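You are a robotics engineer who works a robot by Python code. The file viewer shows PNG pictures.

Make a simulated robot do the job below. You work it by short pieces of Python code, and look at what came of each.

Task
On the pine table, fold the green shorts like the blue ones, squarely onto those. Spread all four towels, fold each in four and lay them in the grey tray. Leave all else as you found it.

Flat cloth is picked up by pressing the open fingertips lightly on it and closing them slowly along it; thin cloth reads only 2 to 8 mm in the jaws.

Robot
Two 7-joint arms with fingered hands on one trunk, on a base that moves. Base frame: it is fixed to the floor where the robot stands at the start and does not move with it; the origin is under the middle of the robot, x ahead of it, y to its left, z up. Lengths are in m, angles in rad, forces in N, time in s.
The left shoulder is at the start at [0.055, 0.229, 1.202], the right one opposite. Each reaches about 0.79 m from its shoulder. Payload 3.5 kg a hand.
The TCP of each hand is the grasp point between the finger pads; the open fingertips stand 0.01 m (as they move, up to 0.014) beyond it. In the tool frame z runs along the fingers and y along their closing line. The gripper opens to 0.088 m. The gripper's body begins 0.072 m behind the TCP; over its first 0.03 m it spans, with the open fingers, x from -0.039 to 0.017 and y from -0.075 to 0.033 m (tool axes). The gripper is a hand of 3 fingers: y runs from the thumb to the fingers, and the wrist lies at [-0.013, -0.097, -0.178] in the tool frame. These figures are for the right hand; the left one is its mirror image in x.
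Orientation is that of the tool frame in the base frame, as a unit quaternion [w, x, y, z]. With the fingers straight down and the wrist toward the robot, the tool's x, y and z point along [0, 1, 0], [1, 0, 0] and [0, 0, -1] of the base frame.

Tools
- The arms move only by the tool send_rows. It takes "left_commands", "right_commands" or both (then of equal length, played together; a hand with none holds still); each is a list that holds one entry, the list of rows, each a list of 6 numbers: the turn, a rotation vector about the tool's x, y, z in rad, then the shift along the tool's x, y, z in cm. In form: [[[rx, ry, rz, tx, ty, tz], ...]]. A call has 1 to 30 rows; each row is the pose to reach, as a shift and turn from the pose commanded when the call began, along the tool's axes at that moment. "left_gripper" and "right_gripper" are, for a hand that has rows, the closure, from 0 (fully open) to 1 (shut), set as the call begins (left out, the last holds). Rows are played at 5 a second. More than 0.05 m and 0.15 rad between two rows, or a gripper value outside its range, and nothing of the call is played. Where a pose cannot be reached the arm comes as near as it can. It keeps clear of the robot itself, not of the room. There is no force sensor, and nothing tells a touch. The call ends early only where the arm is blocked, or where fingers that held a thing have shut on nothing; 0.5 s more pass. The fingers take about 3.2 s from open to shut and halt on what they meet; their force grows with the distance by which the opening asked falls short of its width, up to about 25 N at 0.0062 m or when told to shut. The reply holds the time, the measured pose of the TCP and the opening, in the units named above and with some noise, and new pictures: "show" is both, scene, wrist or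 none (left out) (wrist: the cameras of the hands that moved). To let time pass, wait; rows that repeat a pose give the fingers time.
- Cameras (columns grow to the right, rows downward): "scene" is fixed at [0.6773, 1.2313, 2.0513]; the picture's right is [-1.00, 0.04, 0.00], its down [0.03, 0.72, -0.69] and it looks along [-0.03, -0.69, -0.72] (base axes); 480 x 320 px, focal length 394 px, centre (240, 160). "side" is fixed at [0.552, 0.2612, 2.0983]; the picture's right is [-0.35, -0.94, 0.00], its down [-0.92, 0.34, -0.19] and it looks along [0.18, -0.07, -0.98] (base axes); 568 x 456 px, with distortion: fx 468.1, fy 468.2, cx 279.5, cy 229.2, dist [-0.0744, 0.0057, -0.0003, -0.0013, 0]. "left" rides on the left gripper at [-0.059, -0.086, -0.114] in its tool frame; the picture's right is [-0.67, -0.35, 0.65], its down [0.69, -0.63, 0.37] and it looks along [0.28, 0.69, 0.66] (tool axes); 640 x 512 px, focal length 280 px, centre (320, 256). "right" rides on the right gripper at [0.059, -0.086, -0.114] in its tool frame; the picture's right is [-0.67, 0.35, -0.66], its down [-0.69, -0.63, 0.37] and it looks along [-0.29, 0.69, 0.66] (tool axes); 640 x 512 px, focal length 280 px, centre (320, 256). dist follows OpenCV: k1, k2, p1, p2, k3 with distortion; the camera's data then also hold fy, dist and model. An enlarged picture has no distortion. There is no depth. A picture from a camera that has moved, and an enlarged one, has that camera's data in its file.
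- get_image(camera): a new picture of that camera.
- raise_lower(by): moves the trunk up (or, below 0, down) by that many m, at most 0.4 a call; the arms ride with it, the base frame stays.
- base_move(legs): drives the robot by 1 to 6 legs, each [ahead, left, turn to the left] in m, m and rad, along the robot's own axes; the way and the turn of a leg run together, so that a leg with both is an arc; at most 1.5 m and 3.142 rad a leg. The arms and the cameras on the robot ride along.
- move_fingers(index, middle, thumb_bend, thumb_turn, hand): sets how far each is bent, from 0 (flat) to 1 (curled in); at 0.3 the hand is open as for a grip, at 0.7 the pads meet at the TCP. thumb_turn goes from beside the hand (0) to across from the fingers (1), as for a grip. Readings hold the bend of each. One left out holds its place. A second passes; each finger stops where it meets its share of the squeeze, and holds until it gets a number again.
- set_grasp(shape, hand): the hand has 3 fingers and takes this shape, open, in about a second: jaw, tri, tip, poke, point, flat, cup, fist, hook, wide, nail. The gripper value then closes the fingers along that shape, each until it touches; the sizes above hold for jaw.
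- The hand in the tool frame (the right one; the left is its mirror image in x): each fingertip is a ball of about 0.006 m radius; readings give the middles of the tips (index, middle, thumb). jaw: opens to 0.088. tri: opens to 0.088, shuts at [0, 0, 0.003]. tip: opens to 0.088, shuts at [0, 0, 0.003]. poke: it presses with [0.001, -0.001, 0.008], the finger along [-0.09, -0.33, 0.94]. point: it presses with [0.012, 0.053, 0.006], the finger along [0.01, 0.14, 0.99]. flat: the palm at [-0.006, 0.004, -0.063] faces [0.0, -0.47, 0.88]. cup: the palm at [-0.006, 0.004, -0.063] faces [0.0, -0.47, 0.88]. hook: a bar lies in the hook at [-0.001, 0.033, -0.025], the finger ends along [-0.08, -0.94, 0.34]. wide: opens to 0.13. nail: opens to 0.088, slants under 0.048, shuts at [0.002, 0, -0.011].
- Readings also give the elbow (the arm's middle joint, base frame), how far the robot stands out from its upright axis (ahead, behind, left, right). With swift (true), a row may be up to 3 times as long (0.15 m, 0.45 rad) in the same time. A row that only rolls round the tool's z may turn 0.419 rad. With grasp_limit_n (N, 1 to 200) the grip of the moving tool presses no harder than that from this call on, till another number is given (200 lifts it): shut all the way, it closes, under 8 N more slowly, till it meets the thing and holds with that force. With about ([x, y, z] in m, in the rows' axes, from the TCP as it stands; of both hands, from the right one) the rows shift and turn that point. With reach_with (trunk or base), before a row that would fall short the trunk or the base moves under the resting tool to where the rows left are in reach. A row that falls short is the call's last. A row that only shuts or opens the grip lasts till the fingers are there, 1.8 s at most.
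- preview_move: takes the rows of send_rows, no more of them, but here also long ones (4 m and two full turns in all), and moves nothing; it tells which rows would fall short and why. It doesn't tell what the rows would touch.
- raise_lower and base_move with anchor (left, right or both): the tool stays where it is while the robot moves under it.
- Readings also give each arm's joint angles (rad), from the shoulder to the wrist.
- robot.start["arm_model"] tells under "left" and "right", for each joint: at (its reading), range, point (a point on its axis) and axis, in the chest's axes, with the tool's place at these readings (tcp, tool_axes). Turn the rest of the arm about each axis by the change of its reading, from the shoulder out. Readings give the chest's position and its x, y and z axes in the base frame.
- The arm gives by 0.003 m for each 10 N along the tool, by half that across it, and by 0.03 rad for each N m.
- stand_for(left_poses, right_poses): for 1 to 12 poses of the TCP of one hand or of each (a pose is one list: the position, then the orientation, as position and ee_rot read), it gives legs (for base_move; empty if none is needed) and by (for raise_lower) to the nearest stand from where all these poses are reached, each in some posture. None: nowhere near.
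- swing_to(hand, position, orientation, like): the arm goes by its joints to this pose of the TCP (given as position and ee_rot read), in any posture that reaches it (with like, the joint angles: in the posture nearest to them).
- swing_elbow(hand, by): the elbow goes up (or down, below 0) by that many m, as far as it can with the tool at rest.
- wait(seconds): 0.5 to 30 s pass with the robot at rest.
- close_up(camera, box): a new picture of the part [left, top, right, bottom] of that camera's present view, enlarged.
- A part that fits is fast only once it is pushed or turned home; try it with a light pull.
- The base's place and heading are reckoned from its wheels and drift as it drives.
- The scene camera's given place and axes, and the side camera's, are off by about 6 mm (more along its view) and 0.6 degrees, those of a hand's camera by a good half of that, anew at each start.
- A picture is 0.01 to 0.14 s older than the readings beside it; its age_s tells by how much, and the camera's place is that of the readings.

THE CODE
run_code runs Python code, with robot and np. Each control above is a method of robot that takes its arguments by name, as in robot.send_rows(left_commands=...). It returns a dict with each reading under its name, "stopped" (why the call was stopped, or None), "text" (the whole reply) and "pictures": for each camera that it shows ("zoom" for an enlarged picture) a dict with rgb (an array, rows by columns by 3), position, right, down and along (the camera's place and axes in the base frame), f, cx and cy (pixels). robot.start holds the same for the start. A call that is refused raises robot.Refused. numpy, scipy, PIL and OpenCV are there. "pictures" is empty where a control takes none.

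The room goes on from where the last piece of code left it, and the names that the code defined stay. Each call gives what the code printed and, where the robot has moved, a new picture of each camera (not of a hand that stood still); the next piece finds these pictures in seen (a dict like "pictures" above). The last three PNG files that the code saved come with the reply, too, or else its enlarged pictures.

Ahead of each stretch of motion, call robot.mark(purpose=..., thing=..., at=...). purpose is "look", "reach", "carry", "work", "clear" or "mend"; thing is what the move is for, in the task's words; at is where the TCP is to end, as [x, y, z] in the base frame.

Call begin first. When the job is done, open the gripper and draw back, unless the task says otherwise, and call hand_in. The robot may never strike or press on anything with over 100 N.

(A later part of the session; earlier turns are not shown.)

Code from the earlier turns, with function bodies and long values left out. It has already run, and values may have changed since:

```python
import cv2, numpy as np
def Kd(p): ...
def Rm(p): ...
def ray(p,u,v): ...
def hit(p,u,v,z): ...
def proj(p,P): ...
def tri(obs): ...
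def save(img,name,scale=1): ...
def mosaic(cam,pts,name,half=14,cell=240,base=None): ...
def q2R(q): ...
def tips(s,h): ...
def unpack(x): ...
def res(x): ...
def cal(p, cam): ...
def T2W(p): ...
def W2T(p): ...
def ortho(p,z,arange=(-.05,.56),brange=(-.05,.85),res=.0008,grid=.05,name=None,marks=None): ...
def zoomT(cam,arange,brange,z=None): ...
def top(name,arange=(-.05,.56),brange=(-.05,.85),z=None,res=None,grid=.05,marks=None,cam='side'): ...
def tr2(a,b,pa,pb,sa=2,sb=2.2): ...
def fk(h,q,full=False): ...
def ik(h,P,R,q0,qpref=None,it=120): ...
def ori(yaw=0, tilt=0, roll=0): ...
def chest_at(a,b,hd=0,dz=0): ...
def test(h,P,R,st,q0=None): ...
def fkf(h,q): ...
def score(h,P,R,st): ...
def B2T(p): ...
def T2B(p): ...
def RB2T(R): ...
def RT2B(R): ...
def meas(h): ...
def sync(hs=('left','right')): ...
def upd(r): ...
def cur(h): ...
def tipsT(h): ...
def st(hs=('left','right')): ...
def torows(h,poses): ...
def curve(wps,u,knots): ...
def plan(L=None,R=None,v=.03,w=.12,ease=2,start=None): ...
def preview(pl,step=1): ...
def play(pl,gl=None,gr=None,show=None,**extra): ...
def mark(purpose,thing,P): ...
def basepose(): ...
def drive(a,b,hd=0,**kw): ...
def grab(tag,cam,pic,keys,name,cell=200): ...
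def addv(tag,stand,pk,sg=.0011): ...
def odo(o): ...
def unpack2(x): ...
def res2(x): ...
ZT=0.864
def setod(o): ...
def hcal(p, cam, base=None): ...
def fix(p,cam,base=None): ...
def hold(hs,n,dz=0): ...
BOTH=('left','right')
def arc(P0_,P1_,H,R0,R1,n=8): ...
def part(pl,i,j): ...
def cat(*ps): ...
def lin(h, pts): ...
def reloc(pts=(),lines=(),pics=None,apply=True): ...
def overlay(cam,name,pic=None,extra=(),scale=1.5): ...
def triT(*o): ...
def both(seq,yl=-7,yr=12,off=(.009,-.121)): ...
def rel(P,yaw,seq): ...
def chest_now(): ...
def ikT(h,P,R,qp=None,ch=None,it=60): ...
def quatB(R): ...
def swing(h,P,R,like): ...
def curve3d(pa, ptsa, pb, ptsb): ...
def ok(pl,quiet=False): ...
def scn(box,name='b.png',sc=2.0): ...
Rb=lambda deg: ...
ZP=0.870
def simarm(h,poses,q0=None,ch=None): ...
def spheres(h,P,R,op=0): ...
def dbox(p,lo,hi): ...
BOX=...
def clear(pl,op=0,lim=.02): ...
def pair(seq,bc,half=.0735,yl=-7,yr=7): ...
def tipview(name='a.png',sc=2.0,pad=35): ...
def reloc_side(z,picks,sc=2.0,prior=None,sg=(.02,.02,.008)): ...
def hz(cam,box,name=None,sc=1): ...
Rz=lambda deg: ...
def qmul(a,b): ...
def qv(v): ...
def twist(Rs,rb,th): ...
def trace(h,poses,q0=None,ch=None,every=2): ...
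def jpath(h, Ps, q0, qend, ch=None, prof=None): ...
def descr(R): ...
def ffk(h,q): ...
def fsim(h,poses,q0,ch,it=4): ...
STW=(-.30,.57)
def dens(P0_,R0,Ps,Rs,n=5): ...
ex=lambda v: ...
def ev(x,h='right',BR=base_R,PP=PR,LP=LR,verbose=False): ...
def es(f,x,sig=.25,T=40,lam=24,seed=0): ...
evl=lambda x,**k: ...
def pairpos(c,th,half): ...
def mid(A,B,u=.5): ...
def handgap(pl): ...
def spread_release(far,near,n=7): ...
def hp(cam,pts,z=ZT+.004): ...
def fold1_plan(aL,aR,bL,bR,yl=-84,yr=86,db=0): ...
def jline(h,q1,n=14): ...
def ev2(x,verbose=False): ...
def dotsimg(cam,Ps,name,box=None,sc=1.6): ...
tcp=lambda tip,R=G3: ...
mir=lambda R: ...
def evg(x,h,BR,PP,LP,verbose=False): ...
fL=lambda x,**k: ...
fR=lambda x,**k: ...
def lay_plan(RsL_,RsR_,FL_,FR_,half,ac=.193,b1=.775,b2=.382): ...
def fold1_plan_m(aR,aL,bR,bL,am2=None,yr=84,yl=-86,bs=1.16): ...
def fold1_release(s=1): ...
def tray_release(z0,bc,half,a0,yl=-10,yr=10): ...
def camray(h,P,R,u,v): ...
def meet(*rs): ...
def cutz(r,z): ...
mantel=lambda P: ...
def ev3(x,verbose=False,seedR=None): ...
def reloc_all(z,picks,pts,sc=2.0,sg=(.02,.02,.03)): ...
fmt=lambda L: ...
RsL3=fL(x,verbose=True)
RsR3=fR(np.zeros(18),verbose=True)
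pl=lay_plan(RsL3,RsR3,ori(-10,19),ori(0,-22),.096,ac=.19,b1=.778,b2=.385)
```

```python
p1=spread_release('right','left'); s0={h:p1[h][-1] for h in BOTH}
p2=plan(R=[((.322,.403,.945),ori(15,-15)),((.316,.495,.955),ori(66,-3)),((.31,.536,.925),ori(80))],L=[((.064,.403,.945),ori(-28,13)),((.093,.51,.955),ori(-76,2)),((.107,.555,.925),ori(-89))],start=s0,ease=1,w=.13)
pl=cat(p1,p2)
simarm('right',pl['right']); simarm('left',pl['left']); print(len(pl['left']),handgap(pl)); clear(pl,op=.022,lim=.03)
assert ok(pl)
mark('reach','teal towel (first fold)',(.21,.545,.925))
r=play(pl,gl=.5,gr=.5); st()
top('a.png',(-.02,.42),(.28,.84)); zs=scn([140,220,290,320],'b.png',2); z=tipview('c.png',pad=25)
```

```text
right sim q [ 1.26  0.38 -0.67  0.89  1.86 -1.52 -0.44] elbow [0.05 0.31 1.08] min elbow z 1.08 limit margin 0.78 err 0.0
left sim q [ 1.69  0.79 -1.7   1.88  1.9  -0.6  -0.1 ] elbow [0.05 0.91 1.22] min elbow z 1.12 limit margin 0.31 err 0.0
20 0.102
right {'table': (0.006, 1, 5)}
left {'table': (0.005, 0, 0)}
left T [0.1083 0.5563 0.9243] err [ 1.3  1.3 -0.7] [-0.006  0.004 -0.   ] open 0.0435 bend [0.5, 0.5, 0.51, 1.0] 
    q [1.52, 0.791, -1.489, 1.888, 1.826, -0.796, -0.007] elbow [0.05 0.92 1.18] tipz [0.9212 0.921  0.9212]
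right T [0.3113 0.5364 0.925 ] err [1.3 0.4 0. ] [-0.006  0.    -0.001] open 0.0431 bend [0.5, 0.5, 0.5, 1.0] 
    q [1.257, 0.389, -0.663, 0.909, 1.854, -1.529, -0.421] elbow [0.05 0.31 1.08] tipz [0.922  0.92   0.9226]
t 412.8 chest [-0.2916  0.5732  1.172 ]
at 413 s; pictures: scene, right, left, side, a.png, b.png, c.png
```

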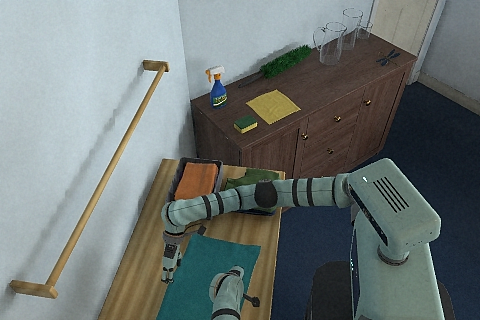

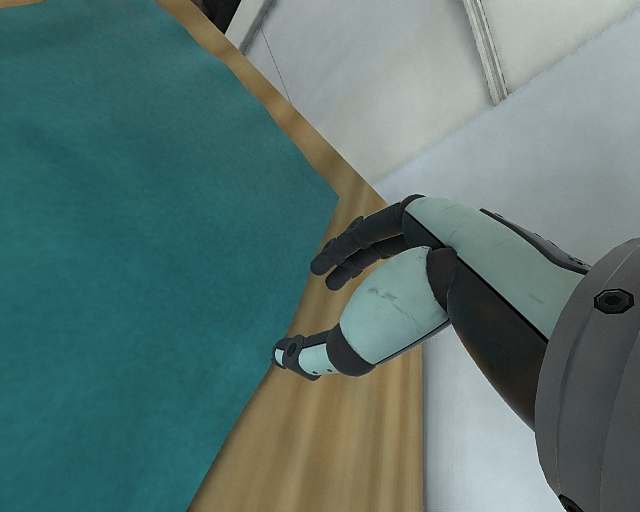

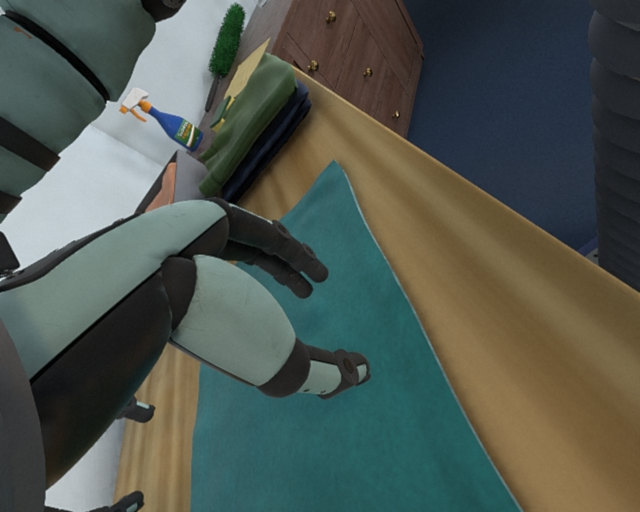

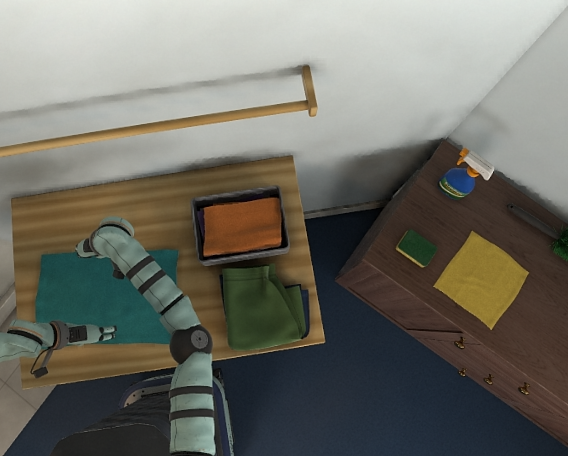

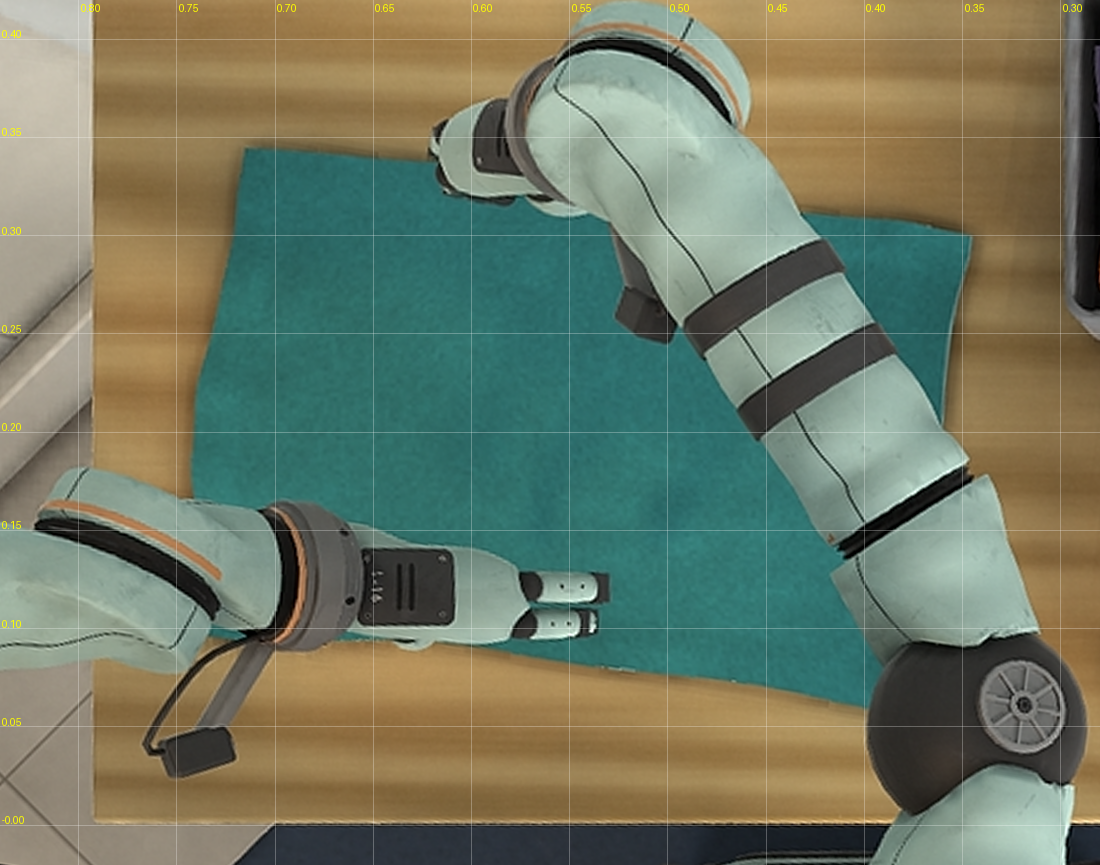

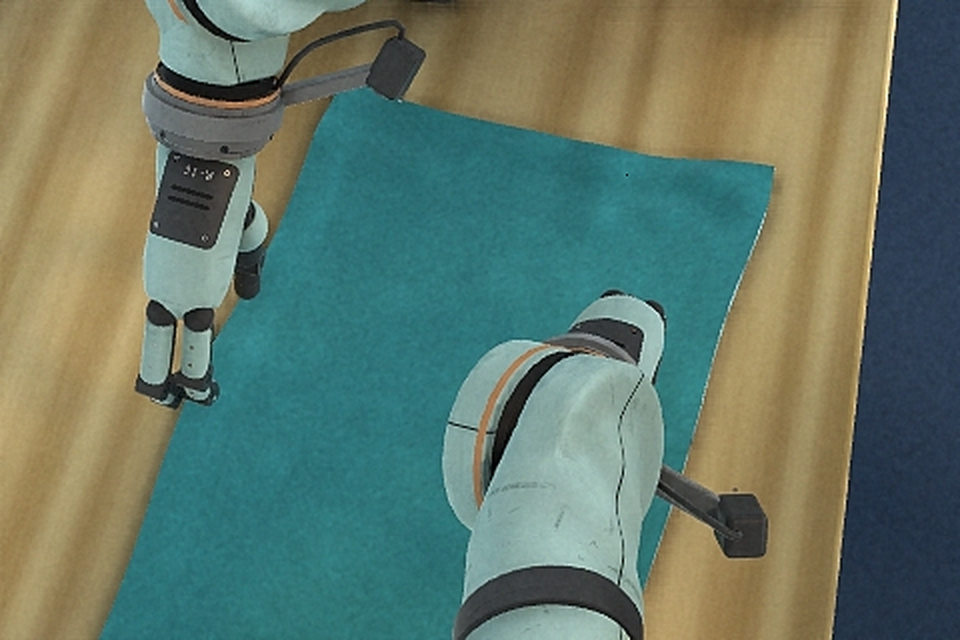

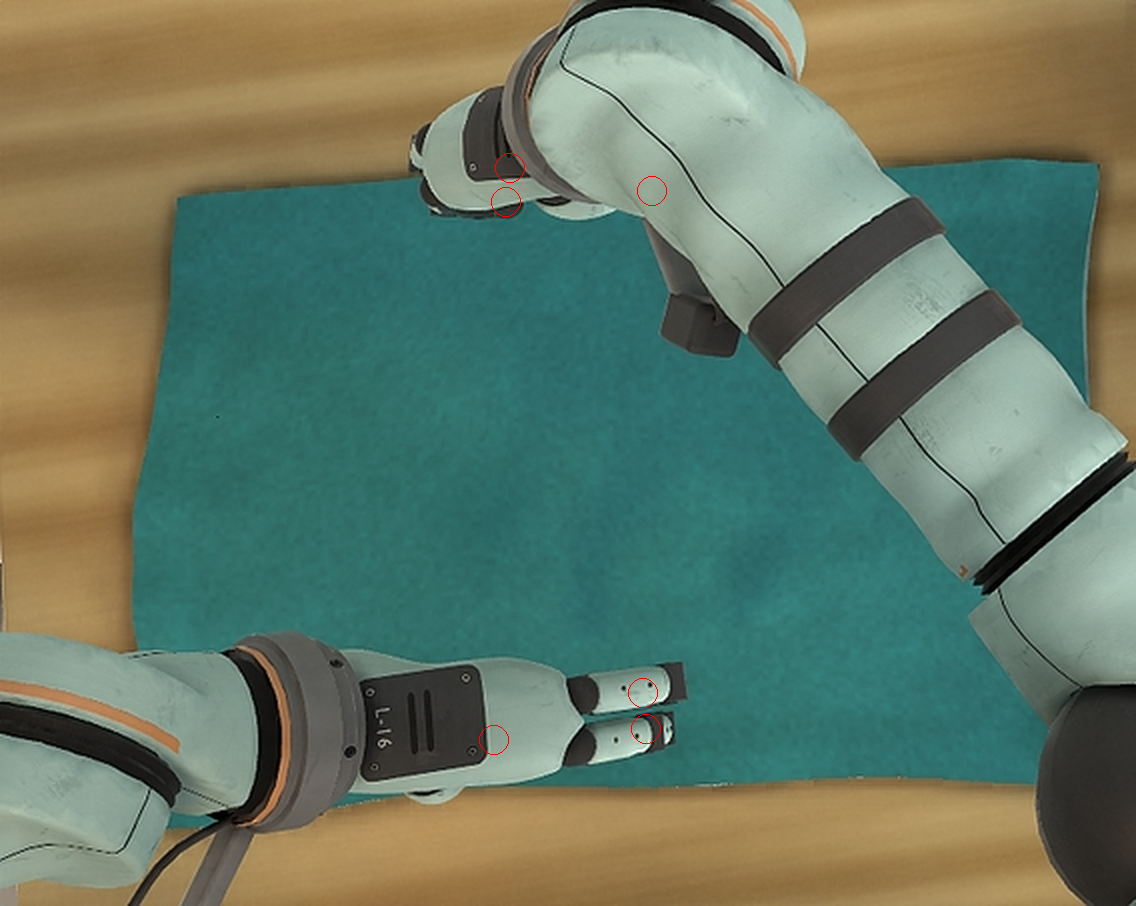

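```python
NRc=W2T(hit(zs,774/2,167/2,ZT+.004)); print('near right',np.round(NRc,4))
FLc=np.array([.344,.7155,ZT+.004])
hp('left',[(333,160),(395,275),(450,385),(520,508),(192,500),(199,380)]); hp('right',[(339,198),(310,275),(272,365),(188,510)])
hp('left',[(640,294),(408,140)],ZT-.002); hp('right',[(424,500),(423,350),(380,198),(250,62)],ZT-.002)
reloc([('left',333,160,NRc),('right',339,198,FLc)],[('left',640,294,0,.0015,ZT-.002),('left',408,140,0,.001,ZT-.002),('right',424,500,0,.5175,ZT-.002),('right',423,350,0,.5175,ZT-.002)],apply=False)
```

```text
near right [0.058  0.3638 0.868 ]
left (333, 160) [0.0574 0.3669 0.868 ]
left (395, 275) [0.078  0.5252 0.868 ]
left (450, 385) [0.0895 0.598  0.868 ]
left (520, 508) [0.0941 0.6473 0.868 ]
left (192, 500) [0.3349 0.5647 0.868 ]
left (199, 380) [0.3189 0.4645 0.868 ]
right (339, 198) [0.344  0.7122 0.868 ]
right (310, 275) [0.3381 0.5984 0.868 ]
right (272, 365) [0.3309 0.5174 0.868 ]
right (188, 510) [0.3131 0.4414 0.868 ]
left (640, 294) [0.0011 0.6068 0.862 ]
left (408, 140) [-0.0004  0.4257  0.862 ]
right (424, 500) [0.5177 0.4769 0.862 ]
right (423, 350) [0.5177 0.6119 0.862 ]
right (380, 198) [0.4131 0.7899 0.862 ]
right (250, 62) [0.1876 0.7948 0.862 ]
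odo [ 0.0034 -0.0181 -0.0686] -> [ 0.0039 -0.0189 -0.0627] res [-0.3 -1.1  0.8 -0.6 -0.3 -0.3  0.4 -0.1]
at 413 s; pictures: none, as the robot has not moved
```

```python
mark('reach','teal towel (first fold)',(.207,.548,ZP))
pl=plan(L=[((.106,.557,.895),ori(-90)),((.1055,.5572,ZP),ori(-90))],R=[((.309,.538,.895),ori(80)),((.3085,.538,ZP),ori(80))],v=.02)
r=play(pl)
r=play(hold(BOTH,7),gl=1,gr=1,grasp_limit_n=10); st()
top('a.png',(-.02,.42),(.28,.84))
pl=fold1_plan_m(.3085,.1055,.538,.5572,am2=.197)
simarm('right',pl['right']); simarm('left',pl['left']); print(len(pl['left']),handgap(pl)); clear(pl,lim=.05)
```

```text
left T [0.1061 0.558  0.8726] err [0.6 0.8 2.6] [-0.004 -0.004  0.001] open 0.0 bend [0.7, 0.71, 0.67, 1.0] 
    q [1.415, 0.738, -1.518, 1.824, 1.728, -0.745, -0.073] elbow [0.04 0.92 1.14] tipz [0.869  0.8691 0.8694]
right T [0.309  0.5396 0.8731] err [0.5 1.6 3.1] [-0.006 -0.002 -0.001] open 0.0 bend [0.7, 0.71, 0.67, 1.0] 
    q [1.204, 0.325, -0.663, 0.805, 1.789, -1.436, -0.555] elbow [0.04 0.32 1.06] tipz [0.87   0.8696 0.87  ]
t 418.1 chest [-0.2942  0.5735  1.1721]
right sim q [ 1.02  0.39 -0.38  0.86  2.07 -1.5  -0.88] elbow [0.01 0.28 1.02] min elbow z 1.02 limit margin 0.51 err 0.0
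left sim q [ 1.76  0.3  -1.67  1.49  2.02 -1.24  0.35] elbow [0.06 0.76 1.2 ] min elbow z 1.15 limit margin 0.46 err 0.0
21 0.097
left {'table': (0.007, 0, 0)}
right {'lwall': (0.043, 20, 12), 'table': (0.007, 0, 0)}
at 418 s; pictures: scene, right, left, side, a.png
```

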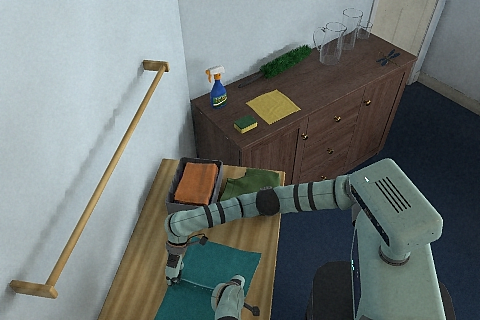

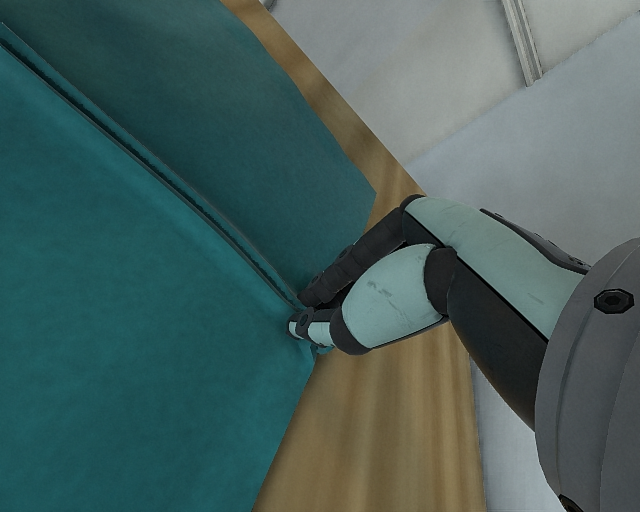

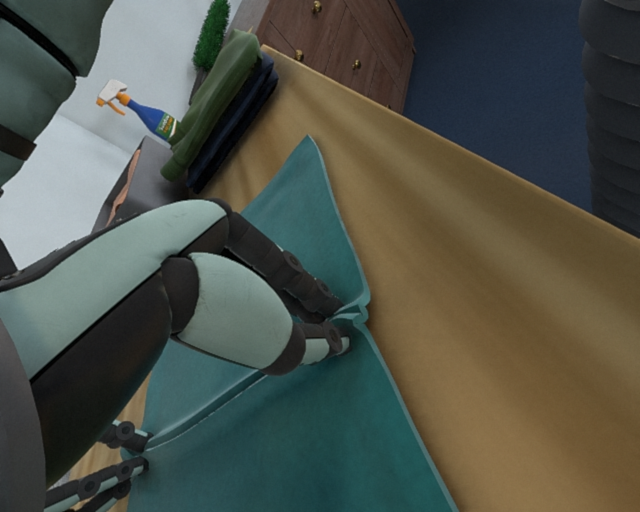

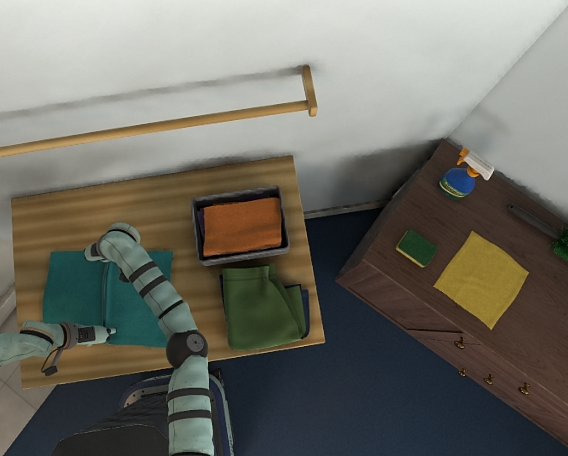

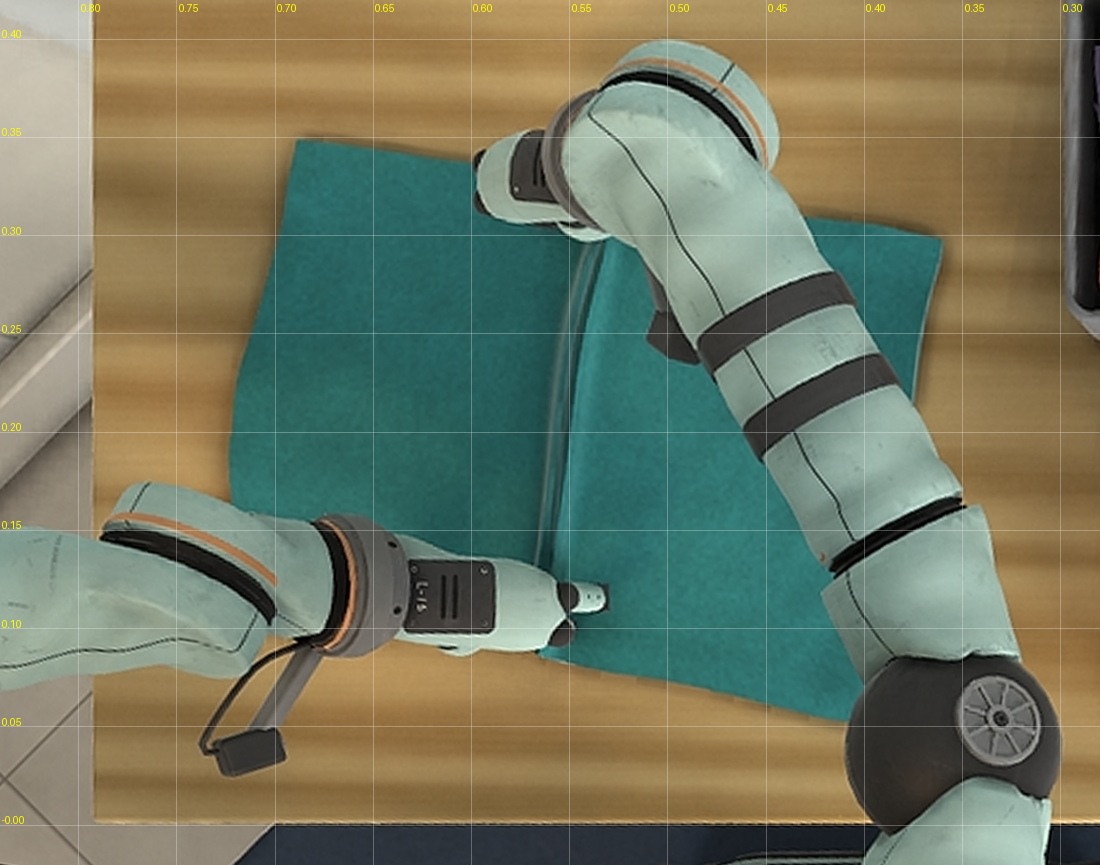

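```python
assert ok(pl)
mark('work','teal towel (first fold)',(.197,.505,.888))
r=play(pl); st()
top('a.png',(-.02,.42),(.36,.80)); zs=scn([140,220,290,320],'b.png',2)
```

```text
left T [0.0961 0.5055 0.8873] err [ 0.7  0.5 -0.7] [ 0.002  0.006 -0.003] open 0.0 bend [0.71, 0.71, 0.69, 1.0] 
    q [1.772, 0.307, -1.682, 1.511, 2.021, -1.23, 0.361] elbow [0.07 0.76 1.2 ] tipz [0.8852 0.884  0.8915]
right T [0.2996 0.5058 0.8876] err [ 0.9  0.8 -0.4] [-0.002  0.004 -0.   ] open 0.0 bend [0.69, 0.71, 0.67, 1.0] 
    q [1.011, 0.408, -0.415, 0.901, 2.087, -1.477, -0.859] elbow [0.01 0.28 1.02] tipz [0.8857 0.8848 0.8804]
t 423.4 chest [-0.2916  0.5722  1.1717]
at 423 s; pictures: scene, right, left, side, a.png, b.png
```

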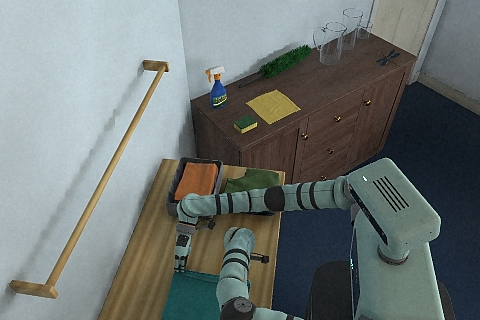

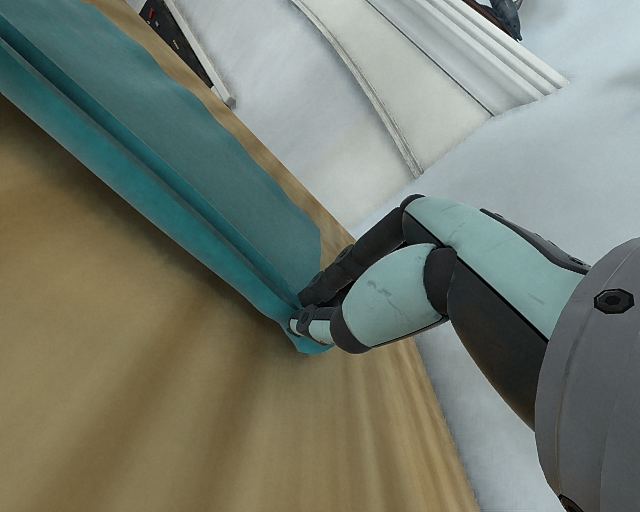

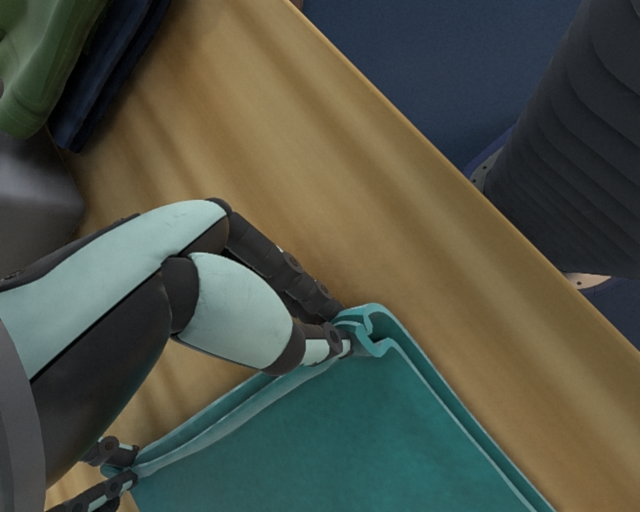

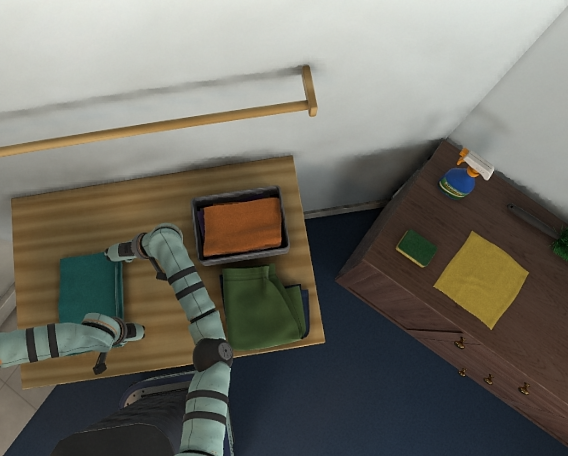

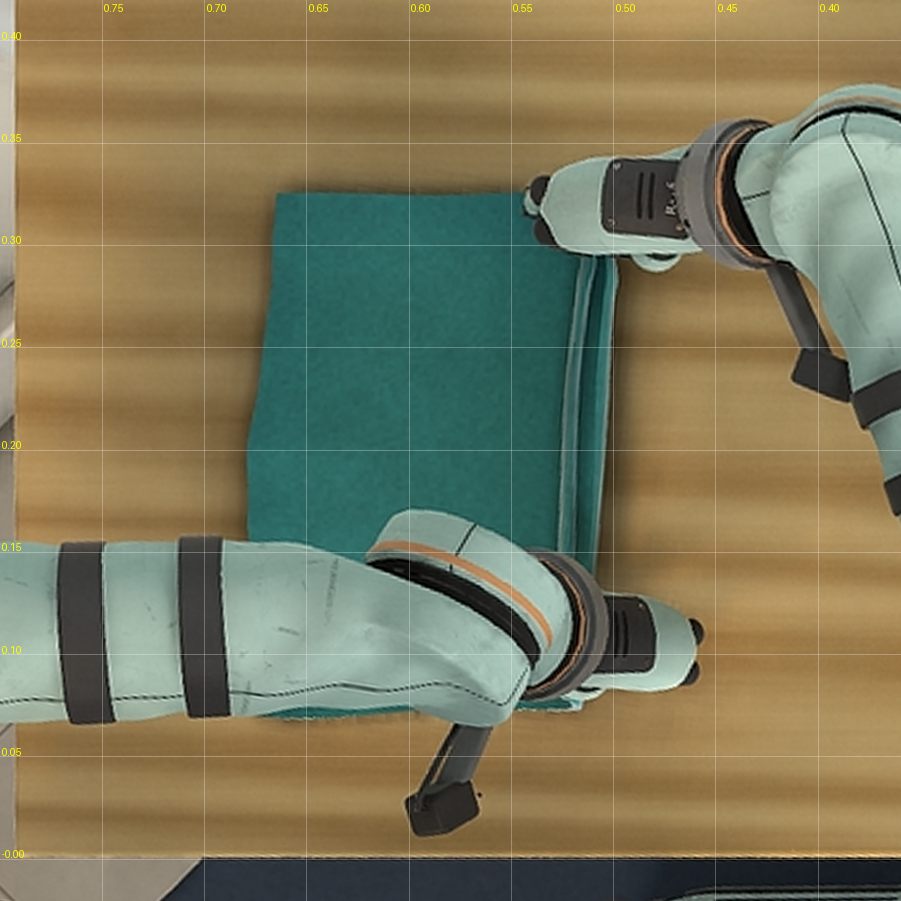

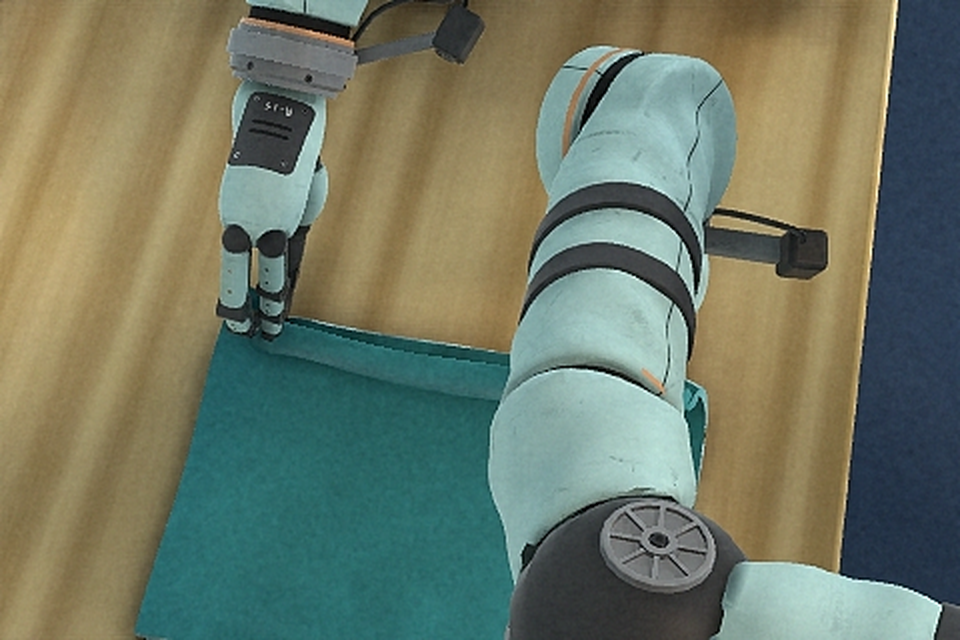

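```python
p1=fold1_release(-1); s0={h:p1[h][-1] for h in BOTH}
p2=plan(R=[((.285,.487,.965),ori(62,14)),((.225,.492,.96),ori(24,4)),((.197,.503,.93),ori(11))],L=[((.105,.56,.965),ori(-66,-18)),((.17,.642,.96),ori(-24,-4)),((.197,.65,.93),ori(-10))],start=s0,ease=1,w=.13)
pl=cat(p1,p2); print(handgap(pl)); simarm('right',pl['right']); simarm('left',pl['left']); clear(pl,op=.022,lim=.05)
assert ok(pl) and handgap(pl)>.012
mark('reach','teal towel (second fold)',(.197,.577,.93))
r=play(pl,gl=.5,gr=.5); st()
top('a.png',(-.02,.42),(.36,.80)); zs=scn([160,240,270,320],'b.png',2)
```

```text
0.019
right sim q [ 0.99  0.65 -0.84  1.96  1.18 -1.88  1.62] elbow [0.   0.21 1.03] min elbow z 1.02 limit margin 0.55 err 0.0
left sim q [ 1.76  0.87 -1.79  1.99  1.17 -1.17  1.97] elbow [0.04 0.93 1.24] min elbow z 1.2 limit margin 0.46 err 0.0
left {'table': (0.002, 0, 4)}
right {'lwall': (0.044, 0, 12), 'table': (0.003, 0, 0)}
left T [0.1984 0.6503 0.9292] err [ 1.4  0.3 -0.8] [-0.007 -0.001 -0.004] open 0.0429 bend [0.5, 0.5, 0.5, 1.0] 
    q [1.726, 0.876, -1.763, 1.988, 1.166, -1.189, 1.957] elbow [0.04 0.93 1.24] tipz [0.9256 0.9263 0.9263]
right T [0.1978 0.504  0.9295] err [ 0.8  1.  -0.5] [ 0.    -0.003  0.001] open 0.043 bend [0.5, 0.5, 0.51, 1.0] 
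    q [0.965, 0.63, -0.82, 1.967, 1.162, -1.89, 1.597] elbow [-0.    0.22  1.03] tipz [0.9263 0.927  0.9263]
t 428.6 chest [-0.293   0.5732  1.1744]
at 429 s; pictures: scene, right, left, side, a.png, b.png
```

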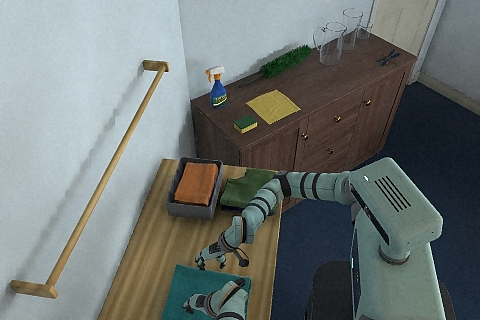

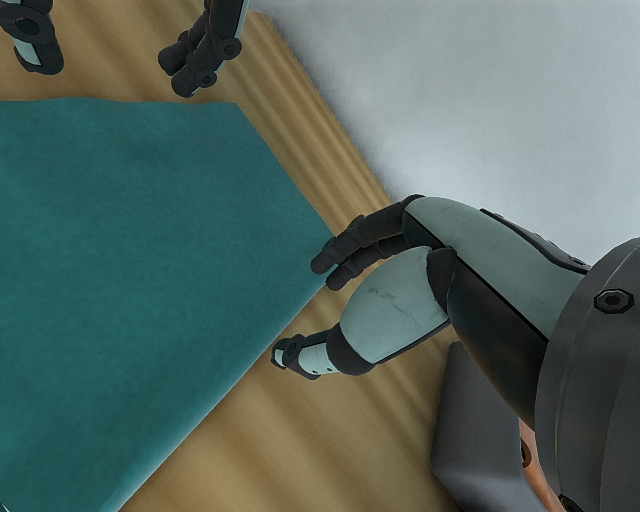

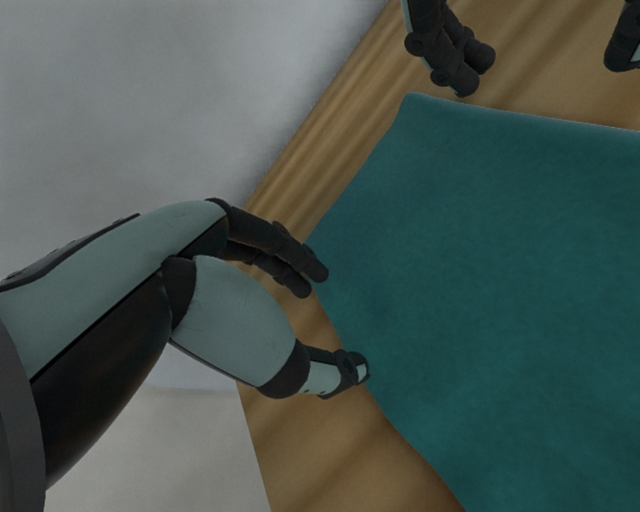

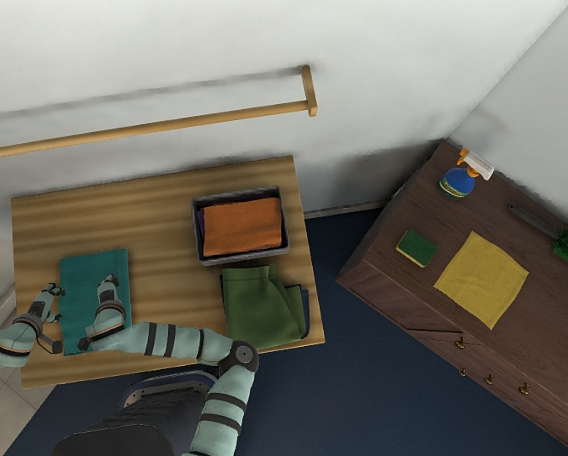

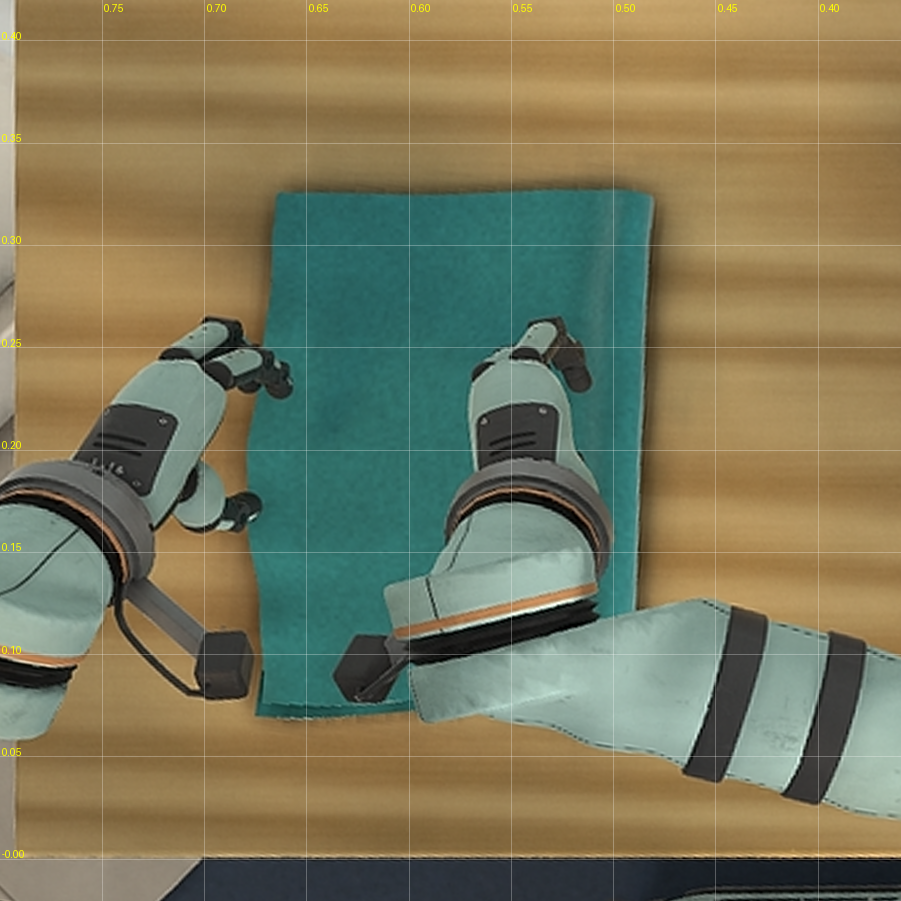

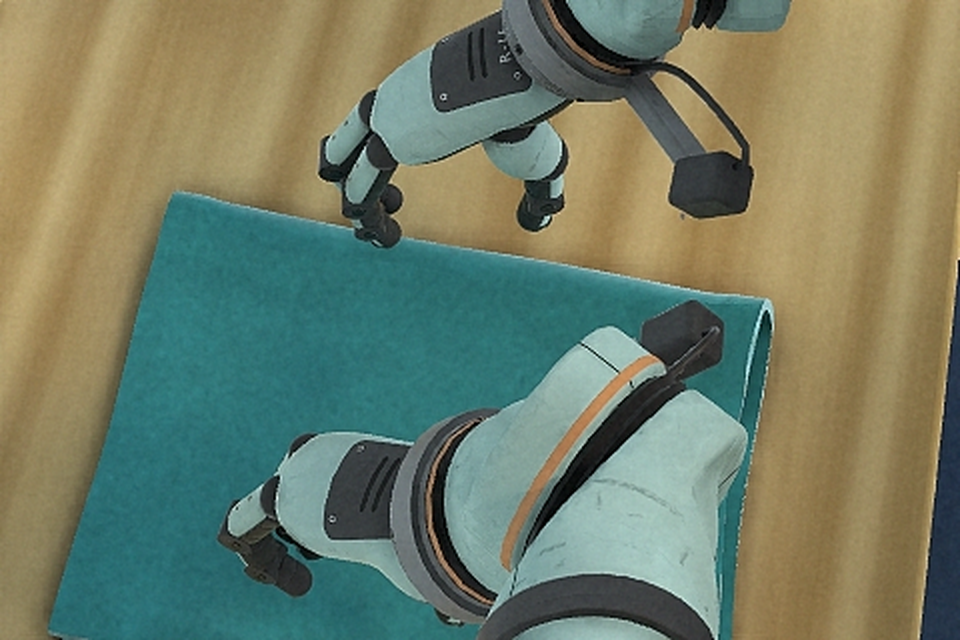

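```python
mark('reach','teal towel (second fold)',(.1985,.576,ZP))
pl=plan(L=[((.198,.6495,.895),ori(-9)),((.198,.649,ZP+.001),ori(-9))],R=[((.199,.503,.895),ori(9)),((.199,.503,ZP+.001),ori(9))],v=.02); print(handgap(pl)); simarm('right',pl['right'])
r=play(pl)
r=play(hold(BOTH,7),gl=1,gr=1,grasp_limit_n=10); st()
top('a.png',(-.02,.42),(.36,.80))
pl=plan(**pair([(.199,.93,4),(.235,1.025,30),(.29,1.085,52)],.576,.073,-9,9)); simarm('right',pl['right']); simarm('left',pl['left']); print(handgap(pl))
```

```text
0.013
right sim q [ 0.88  0.59 -0.89  1.88  0.97 -1.74  1.55] elbow [-0.02  0.22  1.  ] min elbow z 1.0 limit margin 0.57 err 0.0
left T [0.1988 0.6485 0.8746] err [ 0.8 -0.5  3.6] [-0.004 -0.001 -0.001] open 0.0031 bend [0.69, 0.7, 0.64, 1.0] 
    q [1.628, 0.798, -1.799, 1.913, 1.037, -1.176, 2.028] elbow [0.05 0.92 1.2 ] tipz [0.8709 0.8709 0.8717]
right T [0.1996 0.5048 0.8751] err [0.6 1.8 4.1] [ 0.003  0.    -0.002] open 0.0026 bend [0.71, 0.7, 0.63, 1.0] 
    q [0.89, 0.593, -0.876, 1.89, 0.993, -1.77, 1.567] elbow [-0.02  0.22  1.  ] tipz [0.8724 0.871  0.872 ]
t 433.8 chest [-0.2947  0.5735  1.1715]
right sim q [ 1.01  0.72 -0.86  2.02  0.17 -1.4   1.65] elbow [-0.    0.2   1.05] min elbow z 1.0 limit margin 0.38 err 0.0
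left sim q [ 1.69  0.94 -1.69  2.04  0.34 -1.53  2.43] elbow [0.03 0.95 1.23] min elbow z 1.2 limit margin 0.36 err 0.0
0.013
at 434 s; pictures: scene, right, left, side, a.png
```

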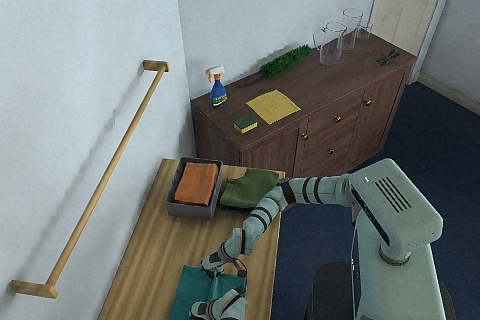

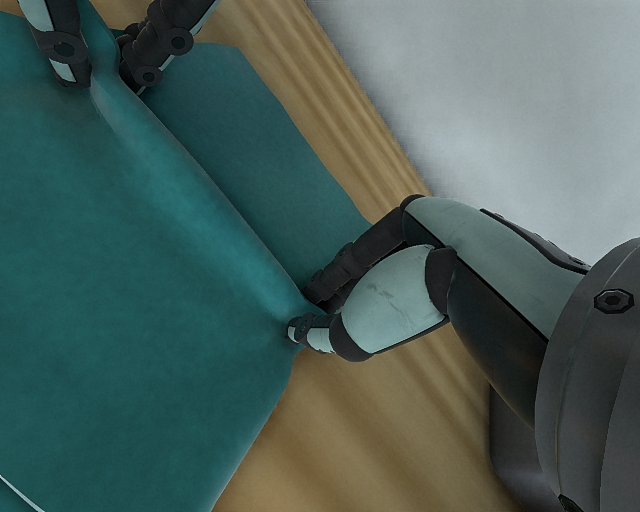

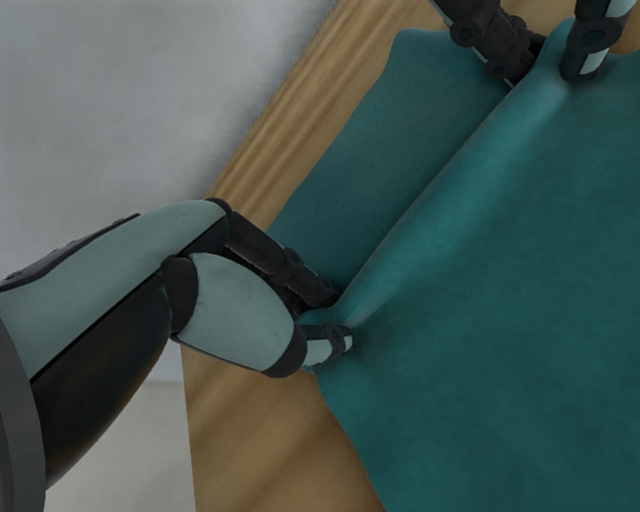

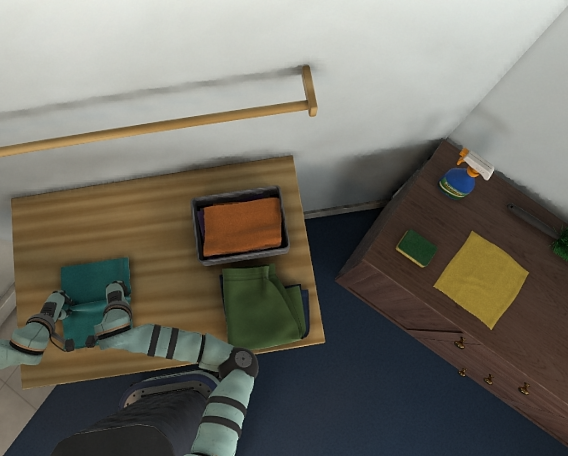

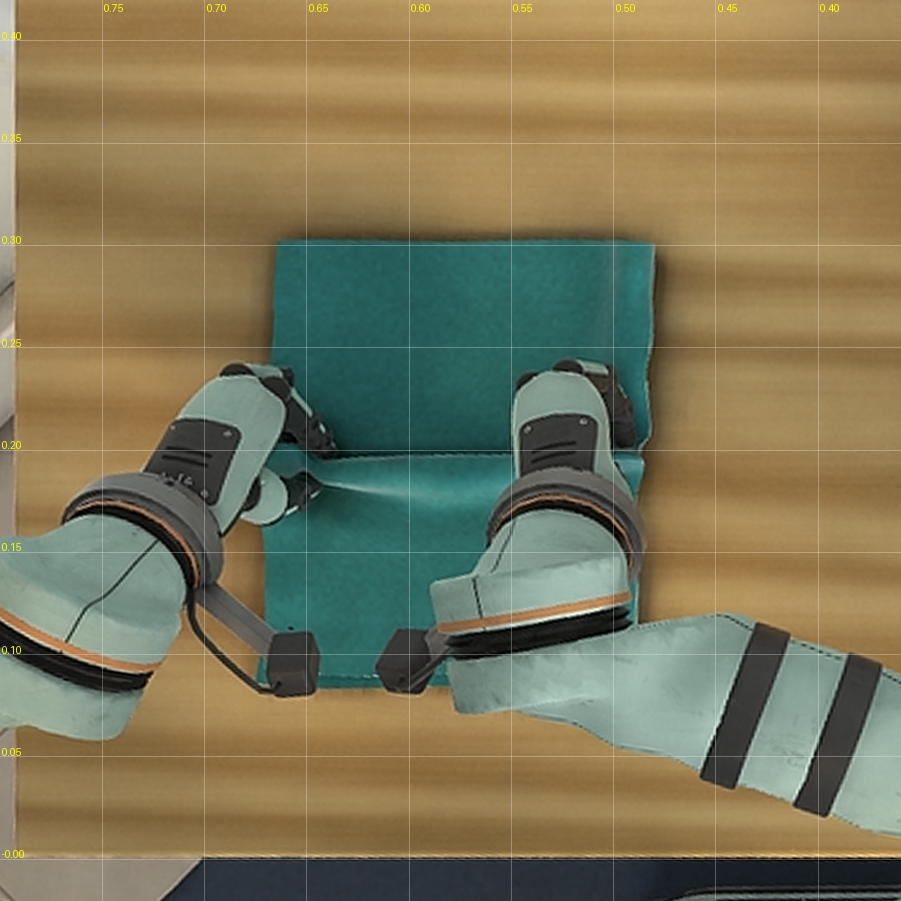

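```python
assert ok(pl)
mark('work','teal towel (second fold)',(.29,.576,1.085))
r=play(pl); st(); scn([130,190,270,320],'b.png',2); z=tipview('a.png',pad=40)
```

```text
left T [0.2915 0.65   1.084 ] err [ 1.5  1.  -1. ] [-0.002  0.003 -0.004] open 0.0004 bend [0.67, 0.7, 0.66, 1.0] 
    q [1.667, 0.946, -1.67, 2.053, 0.332, -1.531, 2.419] elbow [0.03 0.95 1.23] tipz [1.0847 1.0852 1.0724]
right T [0.2909 0.5044 1.0852] err [0.9 1.4 0.2] [-0.001  0.005 -0.002] open 0.0 bend [0.71, 0.71, 0.65, 1.0] 
    q [1.005, 0.714, -0.853, 2.033, 0.176, -1.415, 1.655] elbow [-0.    0.2   1.05] tipz [1.0818 1.0846 1.0725]
t 436.4 chest [-0.2929  0.5731  1.1743]
at 437 s; pictures: scene, right, left, side, b.png, a.png
```

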